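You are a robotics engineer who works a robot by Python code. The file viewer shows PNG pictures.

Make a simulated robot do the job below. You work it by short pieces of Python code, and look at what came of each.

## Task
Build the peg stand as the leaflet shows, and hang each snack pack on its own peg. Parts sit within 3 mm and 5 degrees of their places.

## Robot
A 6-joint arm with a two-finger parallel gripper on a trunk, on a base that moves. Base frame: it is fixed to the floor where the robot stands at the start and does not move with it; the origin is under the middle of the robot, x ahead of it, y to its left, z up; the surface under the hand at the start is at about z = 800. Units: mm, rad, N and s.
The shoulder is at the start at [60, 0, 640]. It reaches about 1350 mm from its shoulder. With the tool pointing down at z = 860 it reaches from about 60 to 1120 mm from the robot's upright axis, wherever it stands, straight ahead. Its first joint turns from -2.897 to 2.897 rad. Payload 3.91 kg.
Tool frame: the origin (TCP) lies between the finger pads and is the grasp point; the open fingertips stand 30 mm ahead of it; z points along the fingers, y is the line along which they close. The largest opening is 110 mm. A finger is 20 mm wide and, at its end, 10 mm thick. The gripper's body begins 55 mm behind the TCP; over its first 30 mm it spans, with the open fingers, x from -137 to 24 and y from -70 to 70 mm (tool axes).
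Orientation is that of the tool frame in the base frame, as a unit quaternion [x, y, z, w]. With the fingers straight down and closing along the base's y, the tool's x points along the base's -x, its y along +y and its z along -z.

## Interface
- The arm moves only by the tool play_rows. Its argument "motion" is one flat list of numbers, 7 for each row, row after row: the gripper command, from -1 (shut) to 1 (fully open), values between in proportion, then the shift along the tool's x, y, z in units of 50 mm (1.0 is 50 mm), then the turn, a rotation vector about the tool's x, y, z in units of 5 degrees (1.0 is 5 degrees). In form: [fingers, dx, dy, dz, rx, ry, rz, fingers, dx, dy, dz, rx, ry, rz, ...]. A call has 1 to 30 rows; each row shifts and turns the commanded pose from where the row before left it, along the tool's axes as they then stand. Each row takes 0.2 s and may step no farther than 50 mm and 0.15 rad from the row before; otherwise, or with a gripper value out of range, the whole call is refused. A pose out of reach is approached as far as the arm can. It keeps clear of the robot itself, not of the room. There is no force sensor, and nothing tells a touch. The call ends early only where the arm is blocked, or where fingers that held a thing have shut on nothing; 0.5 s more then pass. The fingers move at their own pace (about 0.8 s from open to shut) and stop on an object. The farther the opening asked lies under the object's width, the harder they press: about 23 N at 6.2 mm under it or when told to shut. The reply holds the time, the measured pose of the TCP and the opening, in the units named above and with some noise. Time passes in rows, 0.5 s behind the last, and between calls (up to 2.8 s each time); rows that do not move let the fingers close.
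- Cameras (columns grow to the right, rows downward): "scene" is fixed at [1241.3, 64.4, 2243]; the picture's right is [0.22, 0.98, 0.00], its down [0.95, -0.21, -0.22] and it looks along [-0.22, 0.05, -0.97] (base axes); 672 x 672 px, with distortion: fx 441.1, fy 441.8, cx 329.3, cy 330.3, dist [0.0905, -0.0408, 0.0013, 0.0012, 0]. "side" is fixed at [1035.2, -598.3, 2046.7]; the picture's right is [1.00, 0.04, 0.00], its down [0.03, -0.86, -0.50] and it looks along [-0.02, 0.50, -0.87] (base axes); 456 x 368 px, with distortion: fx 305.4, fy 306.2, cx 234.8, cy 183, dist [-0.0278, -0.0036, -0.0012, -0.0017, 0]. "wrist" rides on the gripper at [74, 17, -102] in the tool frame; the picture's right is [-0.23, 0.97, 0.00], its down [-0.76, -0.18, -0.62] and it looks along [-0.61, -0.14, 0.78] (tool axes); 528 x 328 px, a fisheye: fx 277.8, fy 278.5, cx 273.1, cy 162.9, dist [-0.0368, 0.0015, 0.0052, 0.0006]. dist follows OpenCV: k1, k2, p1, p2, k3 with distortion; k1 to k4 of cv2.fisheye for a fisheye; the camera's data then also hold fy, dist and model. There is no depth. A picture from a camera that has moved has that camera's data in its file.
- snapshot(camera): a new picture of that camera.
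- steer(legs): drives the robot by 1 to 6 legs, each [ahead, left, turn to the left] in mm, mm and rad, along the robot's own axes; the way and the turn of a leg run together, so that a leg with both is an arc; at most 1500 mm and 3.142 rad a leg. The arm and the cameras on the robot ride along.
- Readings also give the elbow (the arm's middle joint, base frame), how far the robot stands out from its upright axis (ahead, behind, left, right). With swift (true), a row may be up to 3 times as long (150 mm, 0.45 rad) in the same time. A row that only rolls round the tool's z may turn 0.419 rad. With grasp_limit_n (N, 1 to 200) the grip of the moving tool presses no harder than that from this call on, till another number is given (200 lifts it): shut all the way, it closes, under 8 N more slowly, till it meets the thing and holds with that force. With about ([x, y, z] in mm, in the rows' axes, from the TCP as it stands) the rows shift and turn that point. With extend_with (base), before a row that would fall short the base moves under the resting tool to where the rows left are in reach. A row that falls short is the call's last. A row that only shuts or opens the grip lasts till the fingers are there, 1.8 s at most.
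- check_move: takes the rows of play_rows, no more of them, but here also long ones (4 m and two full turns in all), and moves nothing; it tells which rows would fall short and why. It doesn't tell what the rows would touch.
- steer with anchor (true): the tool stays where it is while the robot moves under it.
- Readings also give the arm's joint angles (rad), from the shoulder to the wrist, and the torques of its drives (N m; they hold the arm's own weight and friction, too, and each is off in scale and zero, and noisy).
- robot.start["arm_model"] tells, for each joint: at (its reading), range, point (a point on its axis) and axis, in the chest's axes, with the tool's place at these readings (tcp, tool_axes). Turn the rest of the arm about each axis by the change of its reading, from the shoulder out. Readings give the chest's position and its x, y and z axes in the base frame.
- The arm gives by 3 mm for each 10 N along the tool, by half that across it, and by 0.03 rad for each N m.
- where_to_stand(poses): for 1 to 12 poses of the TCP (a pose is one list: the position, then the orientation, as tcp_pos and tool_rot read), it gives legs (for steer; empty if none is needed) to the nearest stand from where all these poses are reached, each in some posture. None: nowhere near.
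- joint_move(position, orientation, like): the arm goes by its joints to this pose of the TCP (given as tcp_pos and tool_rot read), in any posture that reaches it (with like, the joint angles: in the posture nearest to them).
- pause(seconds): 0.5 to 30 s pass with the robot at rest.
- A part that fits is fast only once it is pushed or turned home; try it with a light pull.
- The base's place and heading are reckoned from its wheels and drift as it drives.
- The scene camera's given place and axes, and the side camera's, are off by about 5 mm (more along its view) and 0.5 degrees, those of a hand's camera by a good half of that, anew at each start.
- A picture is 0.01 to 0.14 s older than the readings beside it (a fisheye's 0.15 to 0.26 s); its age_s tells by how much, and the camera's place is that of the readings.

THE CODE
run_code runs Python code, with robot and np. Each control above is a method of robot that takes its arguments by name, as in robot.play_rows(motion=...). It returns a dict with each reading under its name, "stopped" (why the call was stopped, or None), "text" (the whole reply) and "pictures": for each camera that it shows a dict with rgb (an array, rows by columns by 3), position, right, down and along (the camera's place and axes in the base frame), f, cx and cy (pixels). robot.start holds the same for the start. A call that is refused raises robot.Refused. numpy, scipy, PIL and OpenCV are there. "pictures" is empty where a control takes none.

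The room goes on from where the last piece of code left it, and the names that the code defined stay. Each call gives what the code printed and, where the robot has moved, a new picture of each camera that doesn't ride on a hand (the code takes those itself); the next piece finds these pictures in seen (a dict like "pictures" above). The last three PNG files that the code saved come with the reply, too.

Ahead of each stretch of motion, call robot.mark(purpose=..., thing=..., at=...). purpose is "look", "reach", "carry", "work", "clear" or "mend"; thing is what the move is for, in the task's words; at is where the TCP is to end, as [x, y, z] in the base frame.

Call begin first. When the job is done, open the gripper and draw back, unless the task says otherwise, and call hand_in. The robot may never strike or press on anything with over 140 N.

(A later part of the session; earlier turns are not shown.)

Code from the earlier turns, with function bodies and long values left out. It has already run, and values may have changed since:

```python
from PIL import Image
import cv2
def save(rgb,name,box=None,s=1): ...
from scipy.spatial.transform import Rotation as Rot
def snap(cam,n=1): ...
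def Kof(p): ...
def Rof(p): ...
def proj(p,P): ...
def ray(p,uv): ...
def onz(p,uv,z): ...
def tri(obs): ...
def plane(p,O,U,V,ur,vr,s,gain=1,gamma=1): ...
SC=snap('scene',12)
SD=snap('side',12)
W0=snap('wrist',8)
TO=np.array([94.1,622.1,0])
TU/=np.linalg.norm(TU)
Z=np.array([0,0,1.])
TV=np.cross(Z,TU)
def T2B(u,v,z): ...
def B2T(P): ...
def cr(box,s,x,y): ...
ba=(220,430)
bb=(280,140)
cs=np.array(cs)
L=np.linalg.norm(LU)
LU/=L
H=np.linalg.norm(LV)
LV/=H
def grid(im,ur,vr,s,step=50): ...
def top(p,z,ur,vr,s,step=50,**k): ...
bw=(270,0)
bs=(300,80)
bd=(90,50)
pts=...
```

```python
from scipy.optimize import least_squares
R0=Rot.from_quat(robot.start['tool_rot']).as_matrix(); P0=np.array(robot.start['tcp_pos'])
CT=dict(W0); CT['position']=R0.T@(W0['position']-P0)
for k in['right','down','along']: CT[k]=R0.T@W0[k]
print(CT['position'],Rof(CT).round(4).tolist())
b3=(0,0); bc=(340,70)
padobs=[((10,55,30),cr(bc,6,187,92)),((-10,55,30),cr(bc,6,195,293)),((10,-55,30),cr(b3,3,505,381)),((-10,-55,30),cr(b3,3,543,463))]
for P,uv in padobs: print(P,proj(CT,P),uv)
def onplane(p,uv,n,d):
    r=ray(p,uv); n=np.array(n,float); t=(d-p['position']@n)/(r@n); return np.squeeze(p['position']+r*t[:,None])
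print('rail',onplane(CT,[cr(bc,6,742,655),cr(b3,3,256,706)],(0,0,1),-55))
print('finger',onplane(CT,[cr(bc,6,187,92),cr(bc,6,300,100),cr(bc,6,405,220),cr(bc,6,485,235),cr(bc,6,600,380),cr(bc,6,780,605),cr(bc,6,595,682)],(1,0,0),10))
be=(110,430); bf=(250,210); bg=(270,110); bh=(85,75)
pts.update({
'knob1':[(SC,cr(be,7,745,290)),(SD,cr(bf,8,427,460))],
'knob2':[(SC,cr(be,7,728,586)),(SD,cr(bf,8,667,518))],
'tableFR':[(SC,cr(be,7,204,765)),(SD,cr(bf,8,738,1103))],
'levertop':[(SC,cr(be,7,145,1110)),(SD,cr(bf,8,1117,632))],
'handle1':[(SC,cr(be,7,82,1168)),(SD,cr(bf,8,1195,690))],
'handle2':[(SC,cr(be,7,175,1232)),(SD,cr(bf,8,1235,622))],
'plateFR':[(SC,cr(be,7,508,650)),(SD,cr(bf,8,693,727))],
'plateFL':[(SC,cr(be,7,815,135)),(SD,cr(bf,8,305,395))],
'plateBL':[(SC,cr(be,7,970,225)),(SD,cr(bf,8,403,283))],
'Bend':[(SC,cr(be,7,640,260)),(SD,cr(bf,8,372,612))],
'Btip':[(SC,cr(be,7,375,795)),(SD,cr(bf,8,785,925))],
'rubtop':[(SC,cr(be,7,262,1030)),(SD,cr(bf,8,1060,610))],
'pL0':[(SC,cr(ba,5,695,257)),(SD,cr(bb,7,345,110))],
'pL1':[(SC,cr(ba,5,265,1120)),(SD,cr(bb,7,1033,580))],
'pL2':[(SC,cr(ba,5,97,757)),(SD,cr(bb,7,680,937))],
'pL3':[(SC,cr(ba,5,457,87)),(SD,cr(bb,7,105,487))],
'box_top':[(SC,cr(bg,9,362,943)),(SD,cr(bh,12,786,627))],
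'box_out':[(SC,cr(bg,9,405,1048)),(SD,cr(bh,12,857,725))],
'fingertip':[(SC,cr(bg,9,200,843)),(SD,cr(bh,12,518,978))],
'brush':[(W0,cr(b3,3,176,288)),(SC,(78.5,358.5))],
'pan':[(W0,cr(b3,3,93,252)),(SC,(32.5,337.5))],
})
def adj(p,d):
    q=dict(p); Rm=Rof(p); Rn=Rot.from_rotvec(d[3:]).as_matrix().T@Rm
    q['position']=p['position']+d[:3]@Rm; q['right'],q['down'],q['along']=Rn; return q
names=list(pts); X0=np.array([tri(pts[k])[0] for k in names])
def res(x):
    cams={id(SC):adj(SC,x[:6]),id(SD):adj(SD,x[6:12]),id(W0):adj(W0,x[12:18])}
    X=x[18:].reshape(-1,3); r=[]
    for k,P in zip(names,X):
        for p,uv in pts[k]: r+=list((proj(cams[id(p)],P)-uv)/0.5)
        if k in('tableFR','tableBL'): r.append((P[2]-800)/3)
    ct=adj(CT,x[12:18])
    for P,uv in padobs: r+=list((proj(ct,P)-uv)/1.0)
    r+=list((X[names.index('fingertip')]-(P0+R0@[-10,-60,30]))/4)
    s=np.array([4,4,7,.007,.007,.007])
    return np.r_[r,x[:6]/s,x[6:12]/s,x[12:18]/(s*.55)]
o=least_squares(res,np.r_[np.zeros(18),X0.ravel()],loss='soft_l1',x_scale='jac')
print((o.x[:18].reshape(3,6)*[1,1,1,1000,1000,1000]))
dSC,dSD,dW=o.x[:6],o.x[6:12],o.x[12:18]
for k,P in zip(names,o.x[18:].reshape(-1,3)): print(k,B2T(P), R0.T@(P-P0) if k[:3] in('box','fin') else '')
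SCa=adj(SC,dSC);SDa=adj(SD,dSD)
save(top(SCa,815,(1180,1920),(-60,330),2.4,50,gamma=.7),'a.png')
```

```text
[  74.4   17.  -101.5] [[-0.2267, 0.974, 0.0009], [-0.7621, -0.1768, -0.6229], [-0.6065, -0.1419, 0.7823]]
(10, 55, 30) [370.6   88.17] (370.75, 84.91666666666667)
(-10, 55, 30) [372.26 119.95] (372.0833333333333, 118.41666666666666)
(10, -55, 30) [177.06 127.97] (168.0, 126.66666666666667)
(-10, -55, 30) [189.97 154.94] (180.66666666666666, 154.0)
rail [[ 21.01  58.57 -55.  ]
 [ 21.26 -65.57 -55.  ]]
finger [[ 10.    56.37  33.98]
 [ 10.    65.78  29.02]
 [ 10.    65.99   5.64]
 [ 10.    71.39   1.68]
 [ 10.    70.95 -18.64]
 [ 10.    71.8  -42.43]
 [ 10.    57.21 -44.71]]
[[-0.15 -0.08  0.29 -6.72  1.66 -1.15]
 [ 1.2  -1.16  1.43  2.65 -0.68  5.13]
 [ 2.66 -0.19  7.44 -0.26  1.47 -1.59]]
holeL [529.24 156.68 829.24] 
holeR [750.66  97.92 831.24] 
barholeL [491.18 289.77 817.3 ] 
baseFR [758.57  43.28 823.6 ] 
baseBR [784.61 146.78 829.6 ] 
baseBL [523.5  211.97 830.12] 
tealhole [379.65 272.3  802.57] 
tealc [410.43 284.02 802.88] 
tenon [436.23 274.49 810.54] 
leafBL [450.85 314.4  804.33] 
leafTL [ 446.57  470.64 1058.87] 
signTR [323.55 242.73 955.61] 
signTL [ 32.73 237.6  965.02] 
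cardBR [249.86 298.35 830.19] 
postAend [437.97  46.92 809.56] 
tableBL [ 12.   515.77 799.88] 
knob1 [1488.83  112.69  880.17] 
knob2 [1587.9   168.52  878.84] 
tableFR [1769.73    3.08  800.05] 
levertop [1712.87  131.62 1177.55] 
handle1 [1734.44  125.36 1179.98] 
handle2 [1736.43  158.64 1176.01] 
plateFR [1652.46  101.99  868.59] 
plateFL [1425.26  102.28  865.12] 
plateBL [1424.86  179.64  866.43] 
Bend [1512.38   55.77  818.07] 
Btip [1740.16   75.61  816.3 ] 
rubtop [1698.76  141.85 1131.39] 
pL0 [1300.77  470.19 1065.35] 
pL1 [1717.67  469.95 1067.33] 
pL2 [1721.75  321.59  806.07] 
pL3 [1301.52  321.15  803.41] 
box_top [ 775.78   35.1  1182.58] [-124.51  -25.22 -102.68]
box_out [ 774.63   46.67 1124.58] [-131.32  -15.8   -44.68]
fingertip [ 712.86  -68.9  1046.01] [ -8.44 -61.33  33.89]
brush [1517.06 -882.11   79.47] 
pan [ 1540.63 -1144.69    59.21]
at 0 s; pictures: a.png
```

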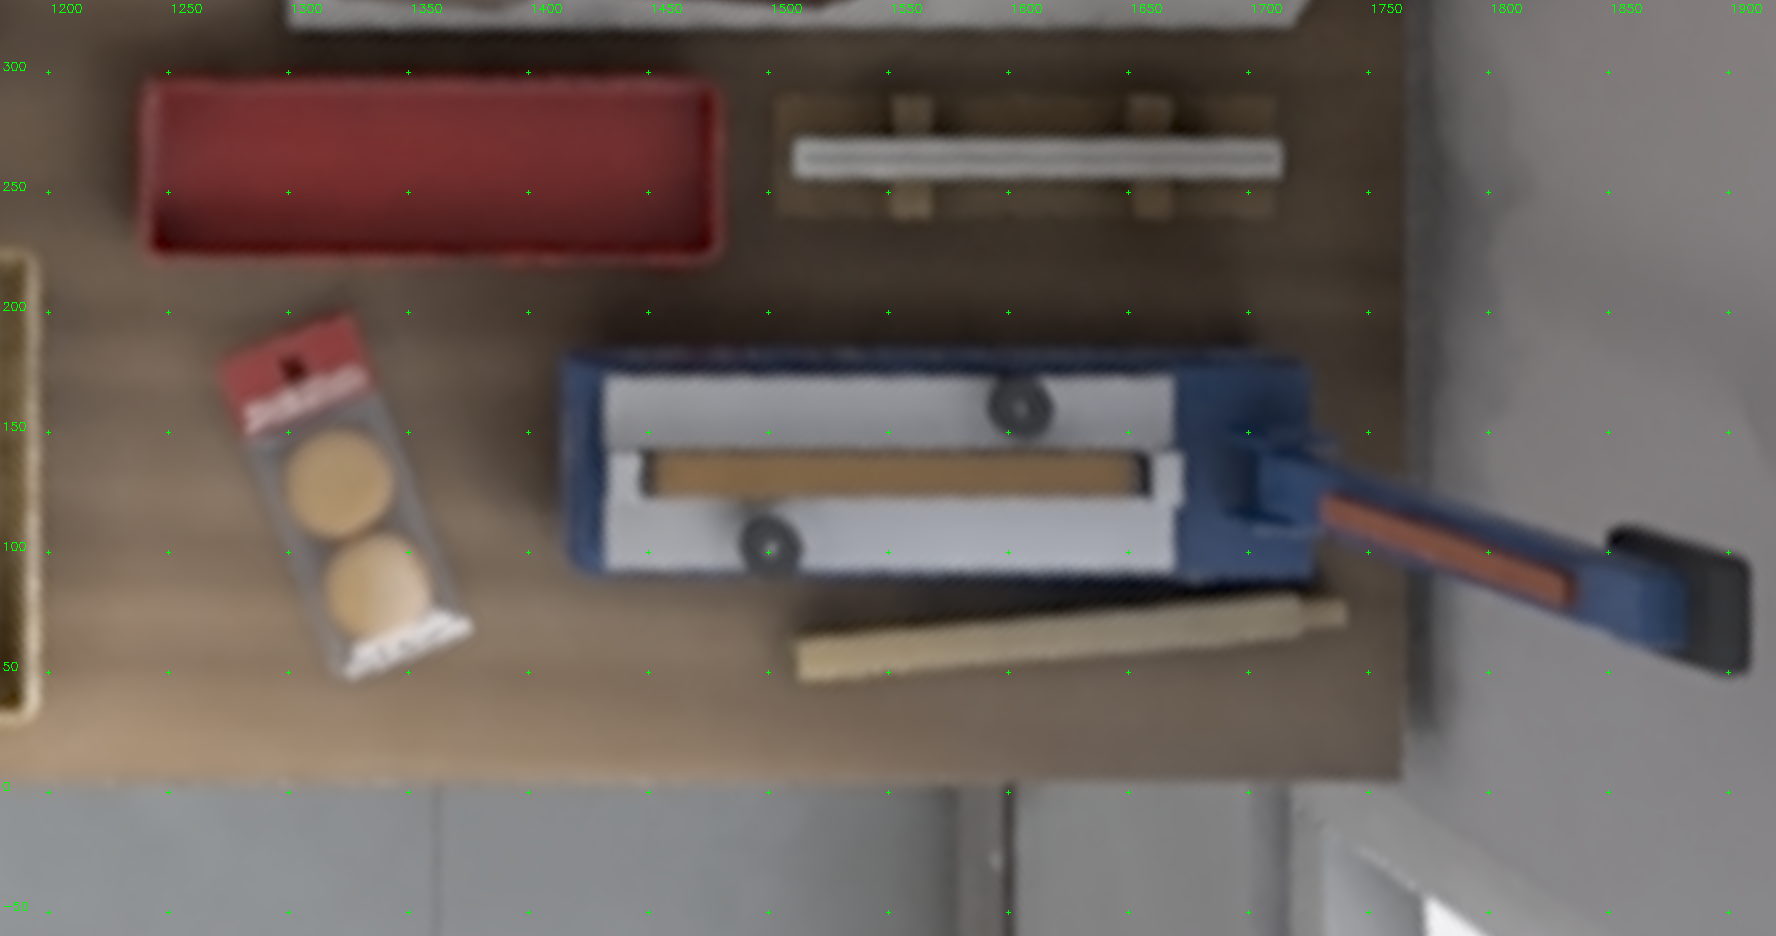

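```python
from scipy.spatial.transform import Slerp
AM=robot.start['arm_model']; JI=[0,1,3,4,5,6]
RT=np.array([TU,TV,Z]).T   # table axes -> base
def fk(q):
    Rm=np.eye(3); t=np.zeros(3); pts_=[]
    for i in range(7):
        p=np.array(AM['point'][i]); pts_.append(Rm@p+t)
        if i==2: continue
        a=np.array(AM['axis'][i]); a=a/np.linalg.norm(a)
        Ri=Rot.from_rotvec(a*(q[i]-AM['at'][i])).as_matrix()
        t=t+Rm@(p-Ri@p); Rm=Rm@Ri
    return Rm@np.array(AM['tcp'])+t, Rm@np.array(AM['tool_axes']).T, np.array(pts_)
def ik(P,Rm,q0,chest,hd=0):
    Rc=Rot.from_rotvec([0,0,hd]).as_matrix()
    Pc=Rc.T@(P-chest); Rr=Rc.T@Rm
    def f(x):
        q=np.zeros(7);q[JI]=x;p,r,_=fk(q)
        return np.r_[(p-Pc)/300,Rot.from_matrix(r.T@Rr).as_rotvec(),(x-np.array(q0)[JI])*1e-3]
    o=least_squares(f,np.array(q0)[JI],method='lm'); q=np.zeros(7);q[JI]=o.x
    return q,np.linalg.norm(o.fun[:6])
def ori(head,pitch,lean=0):
    # table frame. head: heading (deg) of the tool's x when fingers point down; pitch>0 swings the fingers toward that heading
    h=np.radians(head); x=np.array([np.cos(h),np.sin(h),0]); z=-Z; y=np.cross(z,x)
    return np.array([x,y,z]).T@Rot.from_euler('y',pitch,degrees=True).as_matrix()@Rot.from_euler('x',lean,degrees=True).as_matrix()
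def gcmd(w): return float(np.clip(w/55-1,-1,1))
def path(P,Rm,g,wps,v=45,w=0.135,sm=2.5):
    # wps: (pos, R, width[, v]) in table frame
    dt=0.05; S=[np.r_[P,Rot.from_matrix(Rm).as_quat(),g]]
    for wp in wps:
        P1=P if wp[0] is None else np.array(wp[0],float); R1=Rm if wp[1] is None else wp[1]; g1=g if wp[2] is None else wp[2]
        vv=wp[3] if len(wp)>3 else v
        rv=Rot.from_matrix(Rm.T@R1).as_rotvec()
        T=max(np.linalg.norm(P1-P)/vv,np.linalg.norm(rv)/w,abs(g1-g)/25,dt); n=int(np.ceil(T/dt))
        for k in range(1,n+1):
            s=k/n; q=Rot.from_matrix(Rm@Rot.from_rotvec(rv*s).as_matrix()).as_quat()
            if q@S[-1][3:7]<0:q=-q
            S.append(np.r_[P+(P1-P)*s,q,g+(g1-g)*s])
        P,Rm,g=P1,R1,g1
    S=np.array(S); m=max(1,int(sm/dt))
    Sp=np.r_[np.repeat(S[:1],m-1,0),S,np.repeat(S[-1:],m-1,0)]
    F=np.stack([np.convolve(Sp[:,i],np.ones(m)/m,'valid') for i in range(8)],1)
    N=max(1,int(np.ceil((len(F)-1)*dt)))
    out=[]
    for k in range(1,N+1):
        f=F[int(round(k*(len(F)-1)/N))]; out.append((f[:3],Rot.from_quat(f[3:7]).as_matrix(),f[7]))
    return out
def rows_of(P,Rm,pp):
    rows=[]
    for P1,R1,g in pp:
        rows.append([gcmd(g)]+list(Rm.T@(P1-P)/50)+list(Rot.from_matrix(Rm.T@R1).as_rotvec()/np.radians(5))); P,Rm=P1,R1
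    return rows
def simq(pp,q,chest,hd=0,verbose=False):
    Q=[q];E=[]
    for P,Rm,g in pp:
        q,e=ik(TO+RT@P,RT@Rm,q,chest,hd);Q.append(q);E.append(e)
    Q=np.array(Q); rg=np.array(AM['range'])
    print('rows',len(pp),'err %.4f'%max(E),'end',Q[-1][JI],'maxstep',np.abs(np.diff(Q,axis=0)).max(0)[JI],'margin',np.minimum(Q-rg[:,0],rg[:,1]-Q).min(0)[JI])
    return Q[-1]
dT=np.array([493,108,0.]); chest=np.array(robot.start['chest position'])+RT@dT
P=B2T(P0)+dT; Rm=RT.T@R0; q=np.array(robot.start['joint angles'])
seq=[('preB',[((1600,50,980),ori(5,-20),28)]),('B',[((1607,63,834),None,None)]),
('insB',[((1600,50,960),None,None),((1150,20,1060),ori(40,10),None),((744,74,960),ori(76,70),None),((744,74,900),None,None)]),
('A',[((725,0,925),None,None),((560,0,1000),ori(83,30),None),((436,150,930),ori(90,-30),None),((436,155,833),None,None)]),
('insA',[((436,140,930),None,None),((522,132,980),ori(76,60),None),((522,132,915),None,None)]),
('bar',[((505,60,960),None,None),((560,80,1100),ori(40,25),None),((625,270,1090),ori(0,0),None),((625,288,835),None,None)]),
('barplace',[((625,280,1090),None,None),((655,123,1090),ori(-14,0),None),((655,123,1045),None,None)]),
('card',[((640,130,1130),None,None),((190,297,980),ori(0,-20),None),((165,297,885),None,None)]),
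('cardplace',[((190,297,980),None,None),((640,127,1150),ori(-14,-20),None)]),
('teal',[((420,200,1050),ori(88,-25),None),((378,225,835),None,None)]),
('hang',[((400,150,950),None,None),((615,30,975),ori(76,65),None)]),
]
for n,wps in seq:
    pp=path(P,Rm,110,wps); print(n,end=' '); q=simq(pp,q,chest); P,Rm,_=pp[-1]
print(RT@dT)
```

```text
preB rows 22 err 0.0000 end [ 0.22  0.57  0.99  0.15  1.91 -2.7 ] maxstep [0.04 0.05 0.06 0.02 0.04 0.17] margin [2.56 1.37 0.91 2.65 0.1  0.3 ]
B rows 6 err 0.0000 end [ 0.21  0.6   1.2   0.14  1.66 -2.73] maxstep [0.   0.01 0.06 0.   0.07 0.01] margin [2.64 1.46 0.95 2.72 0.1  0.28]
insB rows 27 err 0.0000 end [-1.44 -0.37  2.48 -1.6   0.78 -1.16] maxstep [0.15 0.09 0.11 0.26 0.12 0.25] margin [1.42 0.95 0.09 1.26 0.19 0.12]
A rows 20 err 0.0000 end [-1.45  0.36  1.6   0.29  1.62 -2.59] maxstep [0.09 0.08 0.09 0.19 0.09 0.15] margin [1.14 1.   0.08 1.26 0.29 0.42]
insA rows 18 err 0.0000 end [-1.71 -0.04  2.1  -1.24  0.96 -1.31] maxstep [0.03 0.04 0.05 0.17 0.1  0.15] margin [1.15 1.39 0.46 1.62 0.29 0.42]
bar rows 23 err 0.0000 end [-1.21  0.25  1.71  0.    1.19 -1.21] maxstep [0.07 0.04 0.08 0.12 0.09 0.05] margin [1.04 1.34 0.46 1.62 0.38 1.48]
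barplace rows 13 err 0.0000 end [-1.26 -0.07  1.7   0.    1.52 -0.91] maxstep [0.01 0.07 0.09 0.   0.08 0.08] margin [1.6  1.39 0.86 2.86 0.39 1.79]
card rows 18 err 0.0000 end [-1.61  0.63  1.05  0.27  1.23 -0.87] maxstep [0.04 0.07 0.08 0.02 0.05 0.02] margin [1.26 1.39 0.86 2.59 0.37 2.09]
cardplace rows 16 err 0.0000 end [-1.18 -0.11  1.57  0.29  1.49 -0.99] maxstep [0.05 0.07 0.09 0.01 0.05 0.02] margin [1.26 1.36 0.95 2.57 0.51 2.02]
teal rows 21 err 0.0000 end [-1.47  0.48  1.4   0.26  1.61 -2.52] maxstep [0.02 0.04 0.05 0.02 0.07 0.11] margin [1.39 1.36 1.   2.48 0.09 0.48]
hang rows 18 err 0.0000 end [-1.78 -0.32  2.26 -1.26  1.07 -1.37] maxstep [0.03 0.07 0.07 0.16 0.1  0.14] margin [1.09 1.15 0.31 1.6  0.31 0.48]
[ 440.61 -246.12    0.  ]
at 0 s; pictures: none, as the robot has not moved
```

```python
LOG=[]; VIEWS={}
def rd(r):
    return B2T(r['tcp_pos']), RT.T@Rot.from_quat(r['tool_rot']).as_matrix()
def mark(purpose,thing,P): robot.mark(purpose=purpose,thing=thing,at=[float(a) for a in T2B(*P)])
def view(name,n=8,show=True,s=2.5):
    p=snap('wrist',n); p['tcp'],p['R']=rd(LAST); p['w']=LAST['gripper_width']; p['q']=LAST['joint angles']
    p['cmd']=(CMD[0].copy(),CMD[1].copy())
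    VIEWS[name]=p
    if show: save(p['rgb'],name+'.png',s=s)
    return p
W0['tcp'],W0['R']=rd(robot.start); W0['w']=110; VIEWS['w0']=W0
d=RT@np.array([493,92,0.])
mark('reach','far post of the peg stand',(1607,63,834))
r=robot.steer(legs=[[float(d[0]),float(d[1]),0.0]])
print(r['text']); LAST=r
CMD=[*rd(r),110]
print(CMD)
p=view('w1')
print(p['position'],Rof(p).round(4).tolist())
```

```text
time_s: 3.0
tcp_pos: [1006.6, -101.5, 1080.7]
tool_rot: [-0.002, 1.0, 0.0, -0.001]
gripper_width: 110.0
joint angles: [-0.3, -0.101, 0.0, 1.662, 0.0, 1.581, 0.298]
joint torques: [1.19, -20.18, -1.03, -21.85, 0.1, -0.03, 0.25]
elbow: [482.4, -264.0, 1233.8]
robot x, y, heading: [437.4, -259.9, 0.005]
stands out: [711.0, 305.0, 305.0, 305.0]
chest position: [497.5, -258.9, 639.0]
chest axes: [[1.0, 0.0034, -0.0023], [-0.0034, 1.0, -0.0005], [0.0023, 0.0005, 1.0]]
[array([1162.85,   63.59, 1080.7 ]), array([[-0.75, -0.67, -0.  ],
       [-0.67,  0.75, -0.  ],
       [ 0.  ,  0.  , -1.  ]]), 110]
[ 932.9  -82.4 1181.9] [[0.2239, 0.9746, -0.0017], [0.7626, -0.1742, 0.6229], [0.6068, -0.1407, -0.7823]]
at 3 s; pictures: scene, side, w1.png
```

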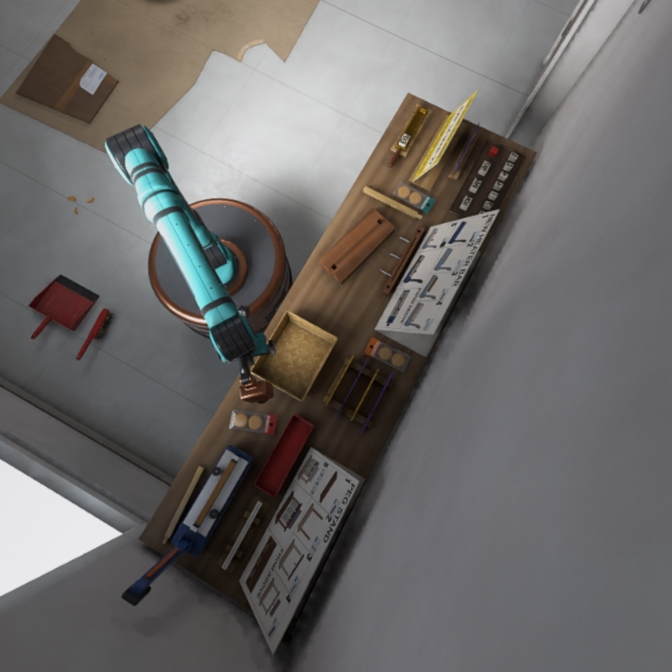

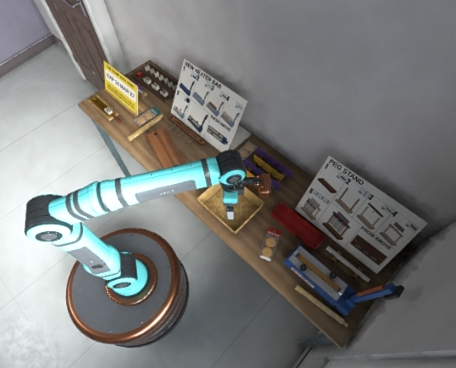

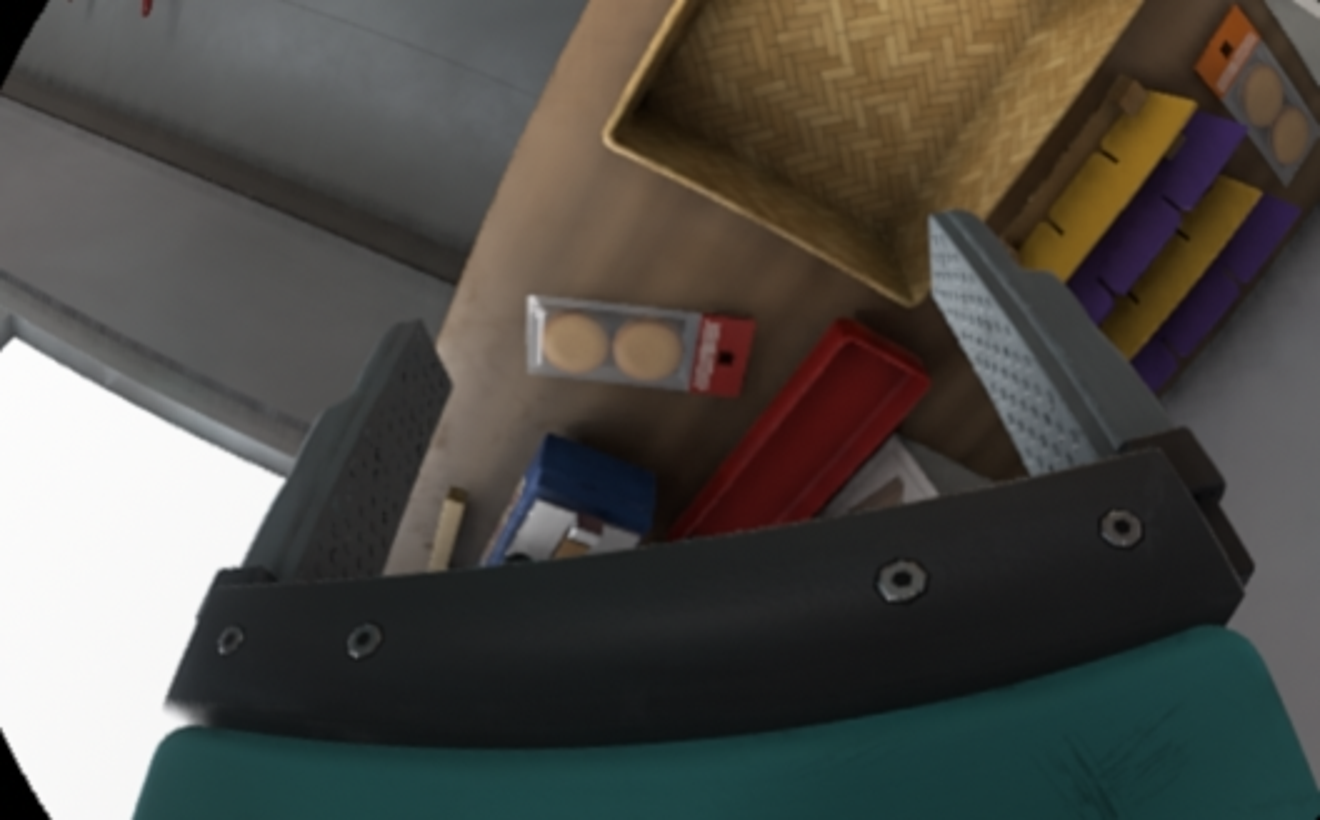

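```python
SC1=adj(snap('scene',10),dSC); SD1=adj(snap('side',10),dSD)
def draw(p,segs,box,s,name,gamma=.7):
    im=Image.fromarray((255*(p['rgbf']/255)**gamma).astype(np.uint8)).crop(box); im=np.array(im.resize((int(im.width*s),int(im.height*s)),Image.BICUBIC))
    for sg in segs:
        a,b=np.array(sg[0],float),np.array(sg[1],float); col=sg[2] if len(sg)>2 else (0,255,0)
        uv=(proj(p,a+np.linspace(0,1,15)[:,None]*(b-a))+.5-box[:2])*s-.5
        cv2.polylines(im,[np.round(uv*16).astype(np.int32)],False,col,1,cv2.LINE_AA,4)
    Image.fromarray(im).save(name)
def boxsegs(lo,hi,f=lambda P:P):
    c=[np.array([x,y,z],float) for x in(lo[0],hi[0]) for y in(lo[1],hi[1]) for z in(lo[2],hi[2])]
    return [(f(c[i]),f(c[j])) for i in range(8) for j in range(i) if bin(i^j).count('1')==1]
Pb=np.array(r['tcp_pos']);Rb=Rot.from_quat(r['tool_rot']).as_matrix(); f=lambda P:Pb+Rb@P
sg=boxsegs((-137,-30,-125),(-80,30,-55),f)+boxsegs((-24,-62,-115),(24,62,-55),f)+boxsegs((-10,-65,-55),(10,-55,30),f)
draw(SD1,sg,(205,155,285,230),13,'a.png'); draw(SC1,sg,(200,310,290,410),11,'b.png')
save(SD1['rgb'],'c.png',(80,55,170,145),12)
```

```text
at 3 s; pictures: a.png, b.png, c.png
```

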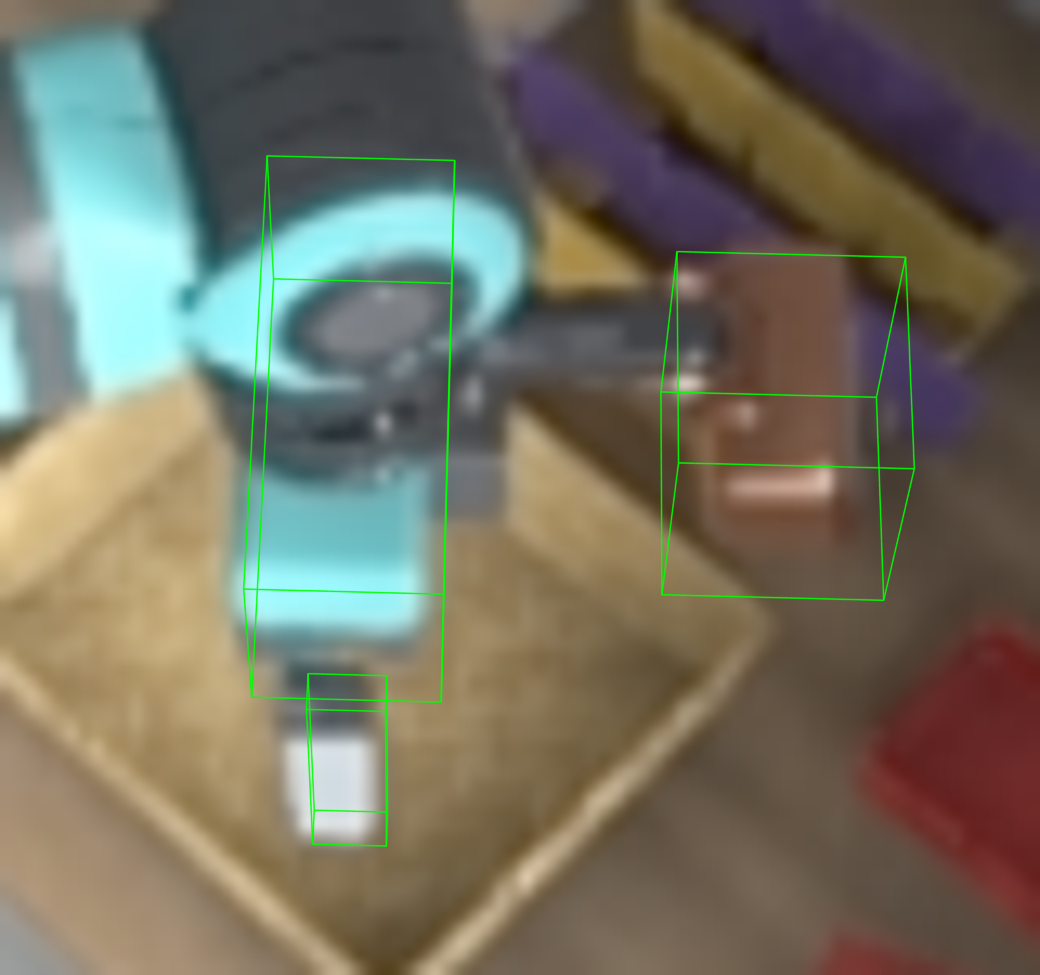

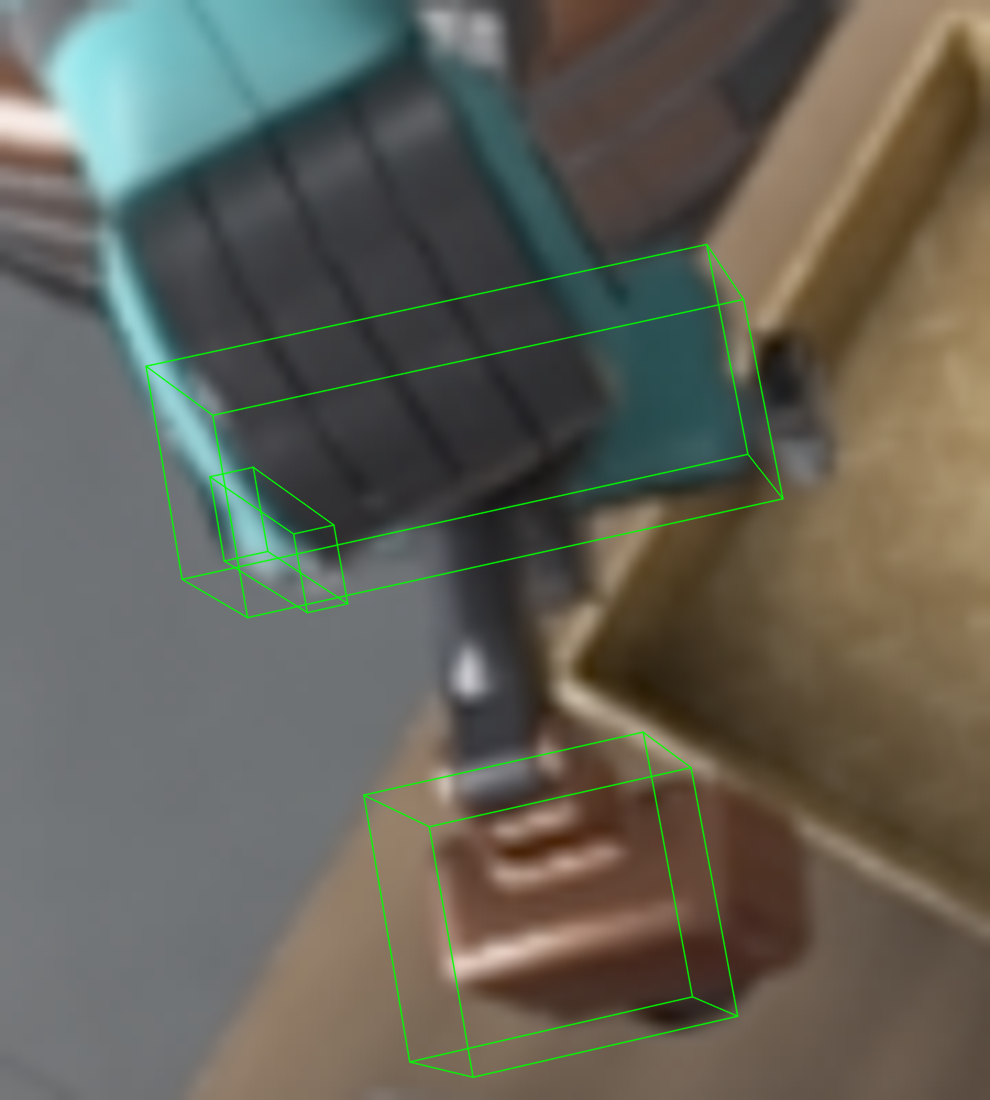

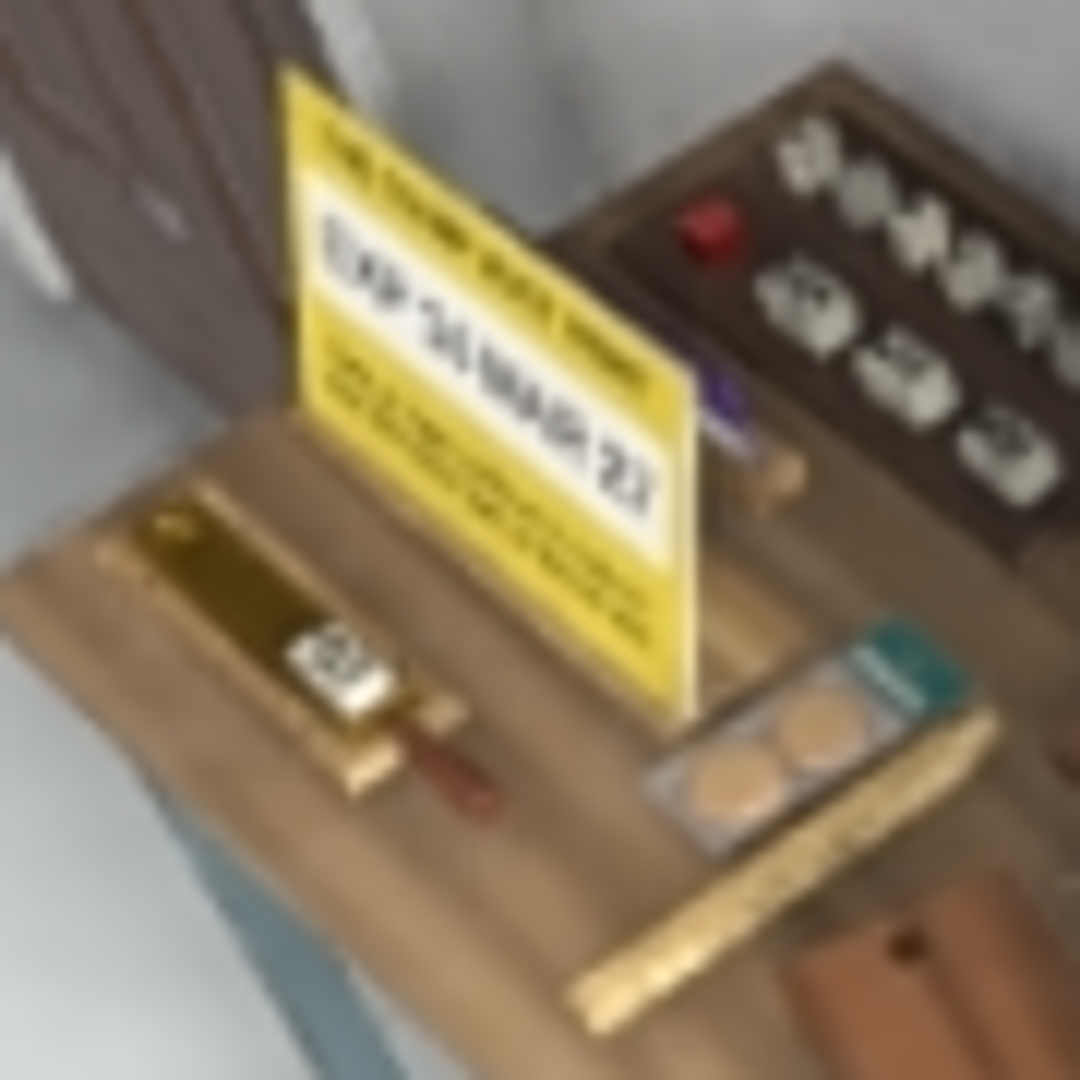

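```python
def chest_now():
    ax=np.array(LAST['chest axes']); return np.array(LAST['chest position']),np.arctan2(ax[0,1],ax[0,0])
def fkT(r):
    p,Rm,_=fk(r['joint angles']); A=np.array(r['chest axes']).T
    return B2T(np.array(r['chest position'])+A@p), RT.T@A@Rm
def rerr(Ra,Rb): return Rot.from_matrix(Ra@Rb.T).as_rotvec()*1000
def play(pp,quiet=False,**kw):
    global LAST,CMD
    rows=rows_of(CMD[0],CMD[1],pp)
    for i in range(0,len(rows),30):
        r=robot.play_rows(motion=[float(a) for row in rows[i:i+30] for a in row],**kw); LAST=r
        e=pp[min(i+30,len(pp))-1]; CMD=[e[0].copy(),e[1].copy(),e[2]]
        P,Rm=rd(r); Pf,Rf=fkT(r); LOG.append((list(CMD),{k:v for k,v in r.items() if k!='pictures'}))
        print('t',r['time_s'],'cmd',CMD[0],'dP',P-CMD[0],'dR',rerr(Rm,CMD[1]),'| fk',Pf-CMD[0],rerr(Rf,CMD[1]),'w',r['gripper_width'],'stop',r['stopped'])
        if not quiet: print('   q',r['joint angles'],'tau',r['joint torques'],'chest',r['chest position'])
        if r['stopped']: print(r['text']); break
    return r
def go(wps,v=45,w=0.135,sm=2.5,dry=False,**kw):
    pp=path(CMD[0],CMD[1],CMD[2],wps,v,w,sm)
    if dry:
        simq(pp,np.array(LAST['joint angles']),*chest_now()); return pp
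    return play(pp,**kw)
go([((1400,50,1040),ori(-60,-10),72),((1560,55,975),ori(5,-20),28)],dry=True)
go([((1400,50,1040),ori(-60,-10),72)]); view('w2')
go([((1545,52,985),ori(5,-20),28)]); view('w3');
```

```text
rows 22 err 0.0000 end [ 0.18  0.5   1.1   0.16  1.85 -2.66] maxstep [0.04 0.04 0.05 0.02 0.04 0.17] margin [2.56 1.37 0.9  2.65 0.16 0.34]
t 6.7 cmd [1400.   50. 1040.] dP [-0.5   0.43 -1.1 ] dR [ 2.69 -0.5  -3.38] | fk [-2.1  -1.43  1.55] [ 7.36 -0.76 -3.85] w 72.4 stop None
   q [0.07, 0.126, 0.0, 1.489, 0.178, 1.497, -1.443] tau [-0.66, -38.25, -0.63, -21.58, 0.43, 0.36, 0.34] chest [497.4, -259.3, 639.1]
t 9.4 cmd [1545.   52.  985.] dP [-1.4  -0.29 -0.  ] dR [ 3.87 -0.57  1.34] | fk [-2.88 -2.36  2.49] [ 3.08 -0.37  0.82] w 28.7 stop None
   q [0.175, 0.457, 0.0, 1.141, 0.162, 1.85, -2.656] tau [0.33, -56.45, -1.87, -21.12, 0.51, 1.11, 0.23] chest [498.5, -259.4, 638.9]
at 9 s; pictures: scene, side, w2.png, w3.png
```

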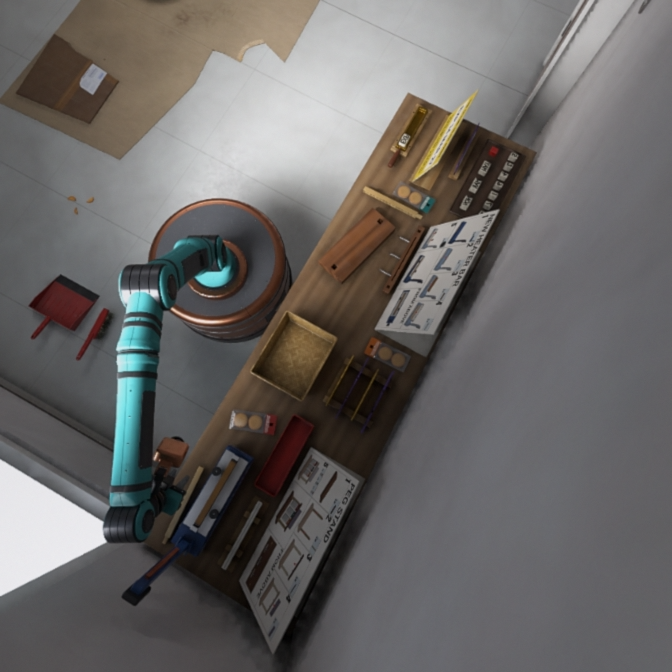

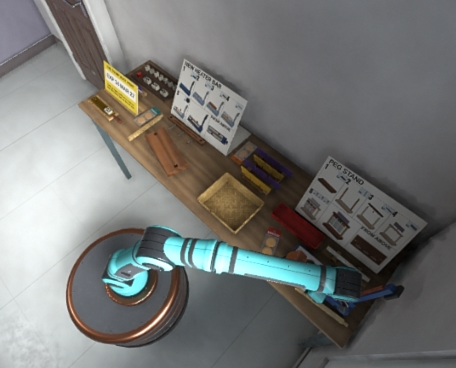

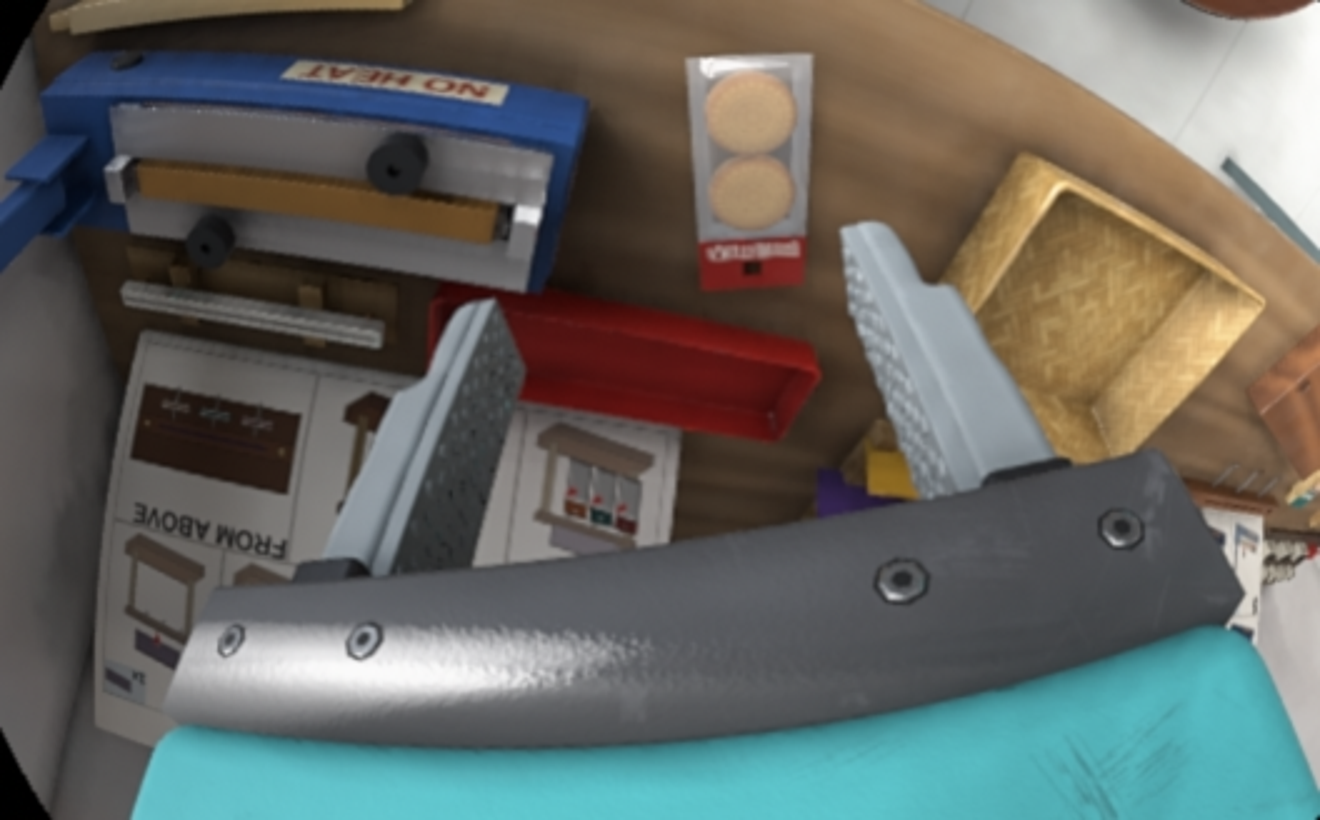

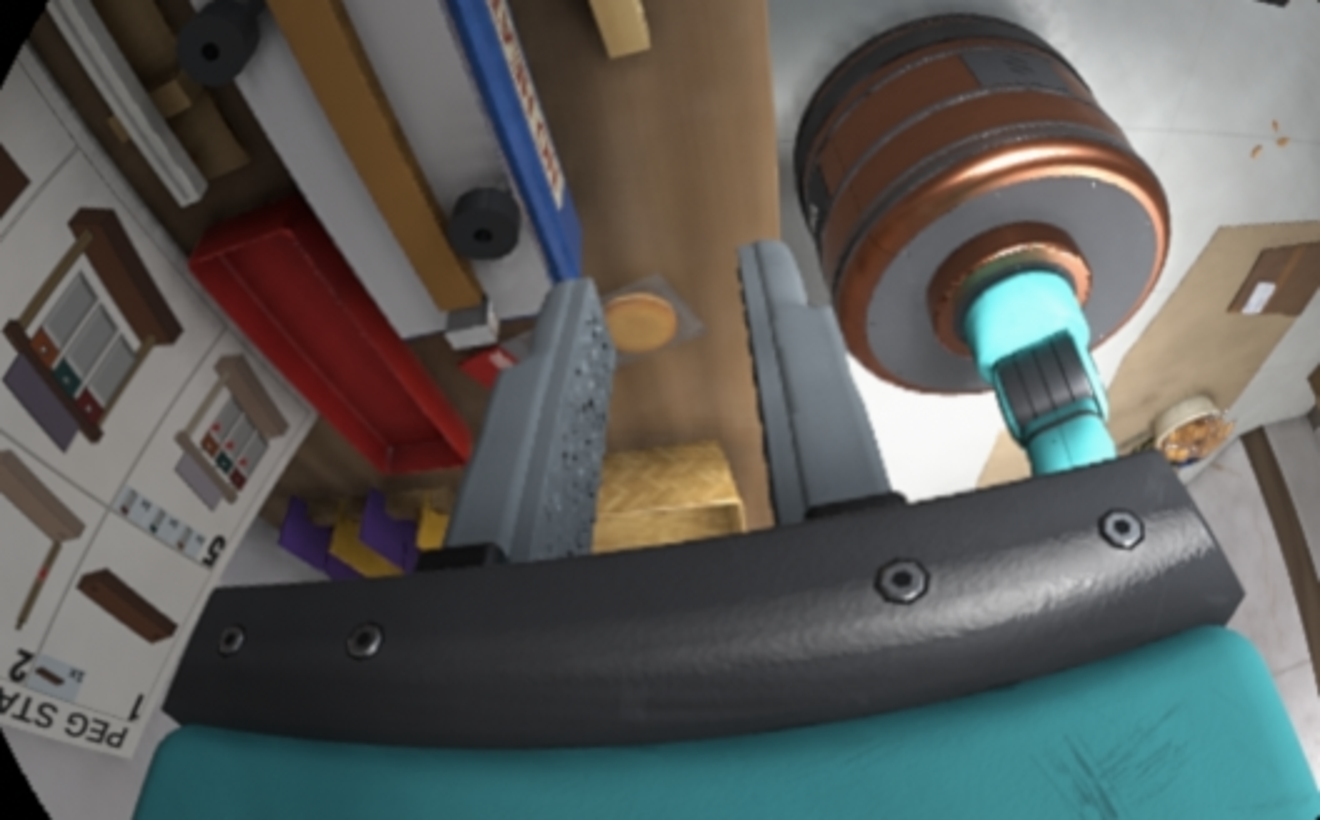

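```python
w1,w2,w3=VIEWS['w1'],VIEWS['w2'],VIEWS['w3']
i1=plane(w2,cs[3],LU,LV,(-10,L+10),(-10,H+10),2.2,gain=1.7)
i2=plane(w3,cs[3],LU,LV,(-10,L+10),(-10,H+10),2.2,gain=1.7)
save(np.hstack([i1,i2]),'a.png')
save(np.vstack([top(w,816,(1250,1780),(-20,200),2.6,20,gamma=.8) for w in(w1,w2,w3)]),'b.png')
save(w2['rgb'],'c.png',(180,0,400,170),7)
```

```text
at 9 s; pictures: a.png, b.png, c.png
```

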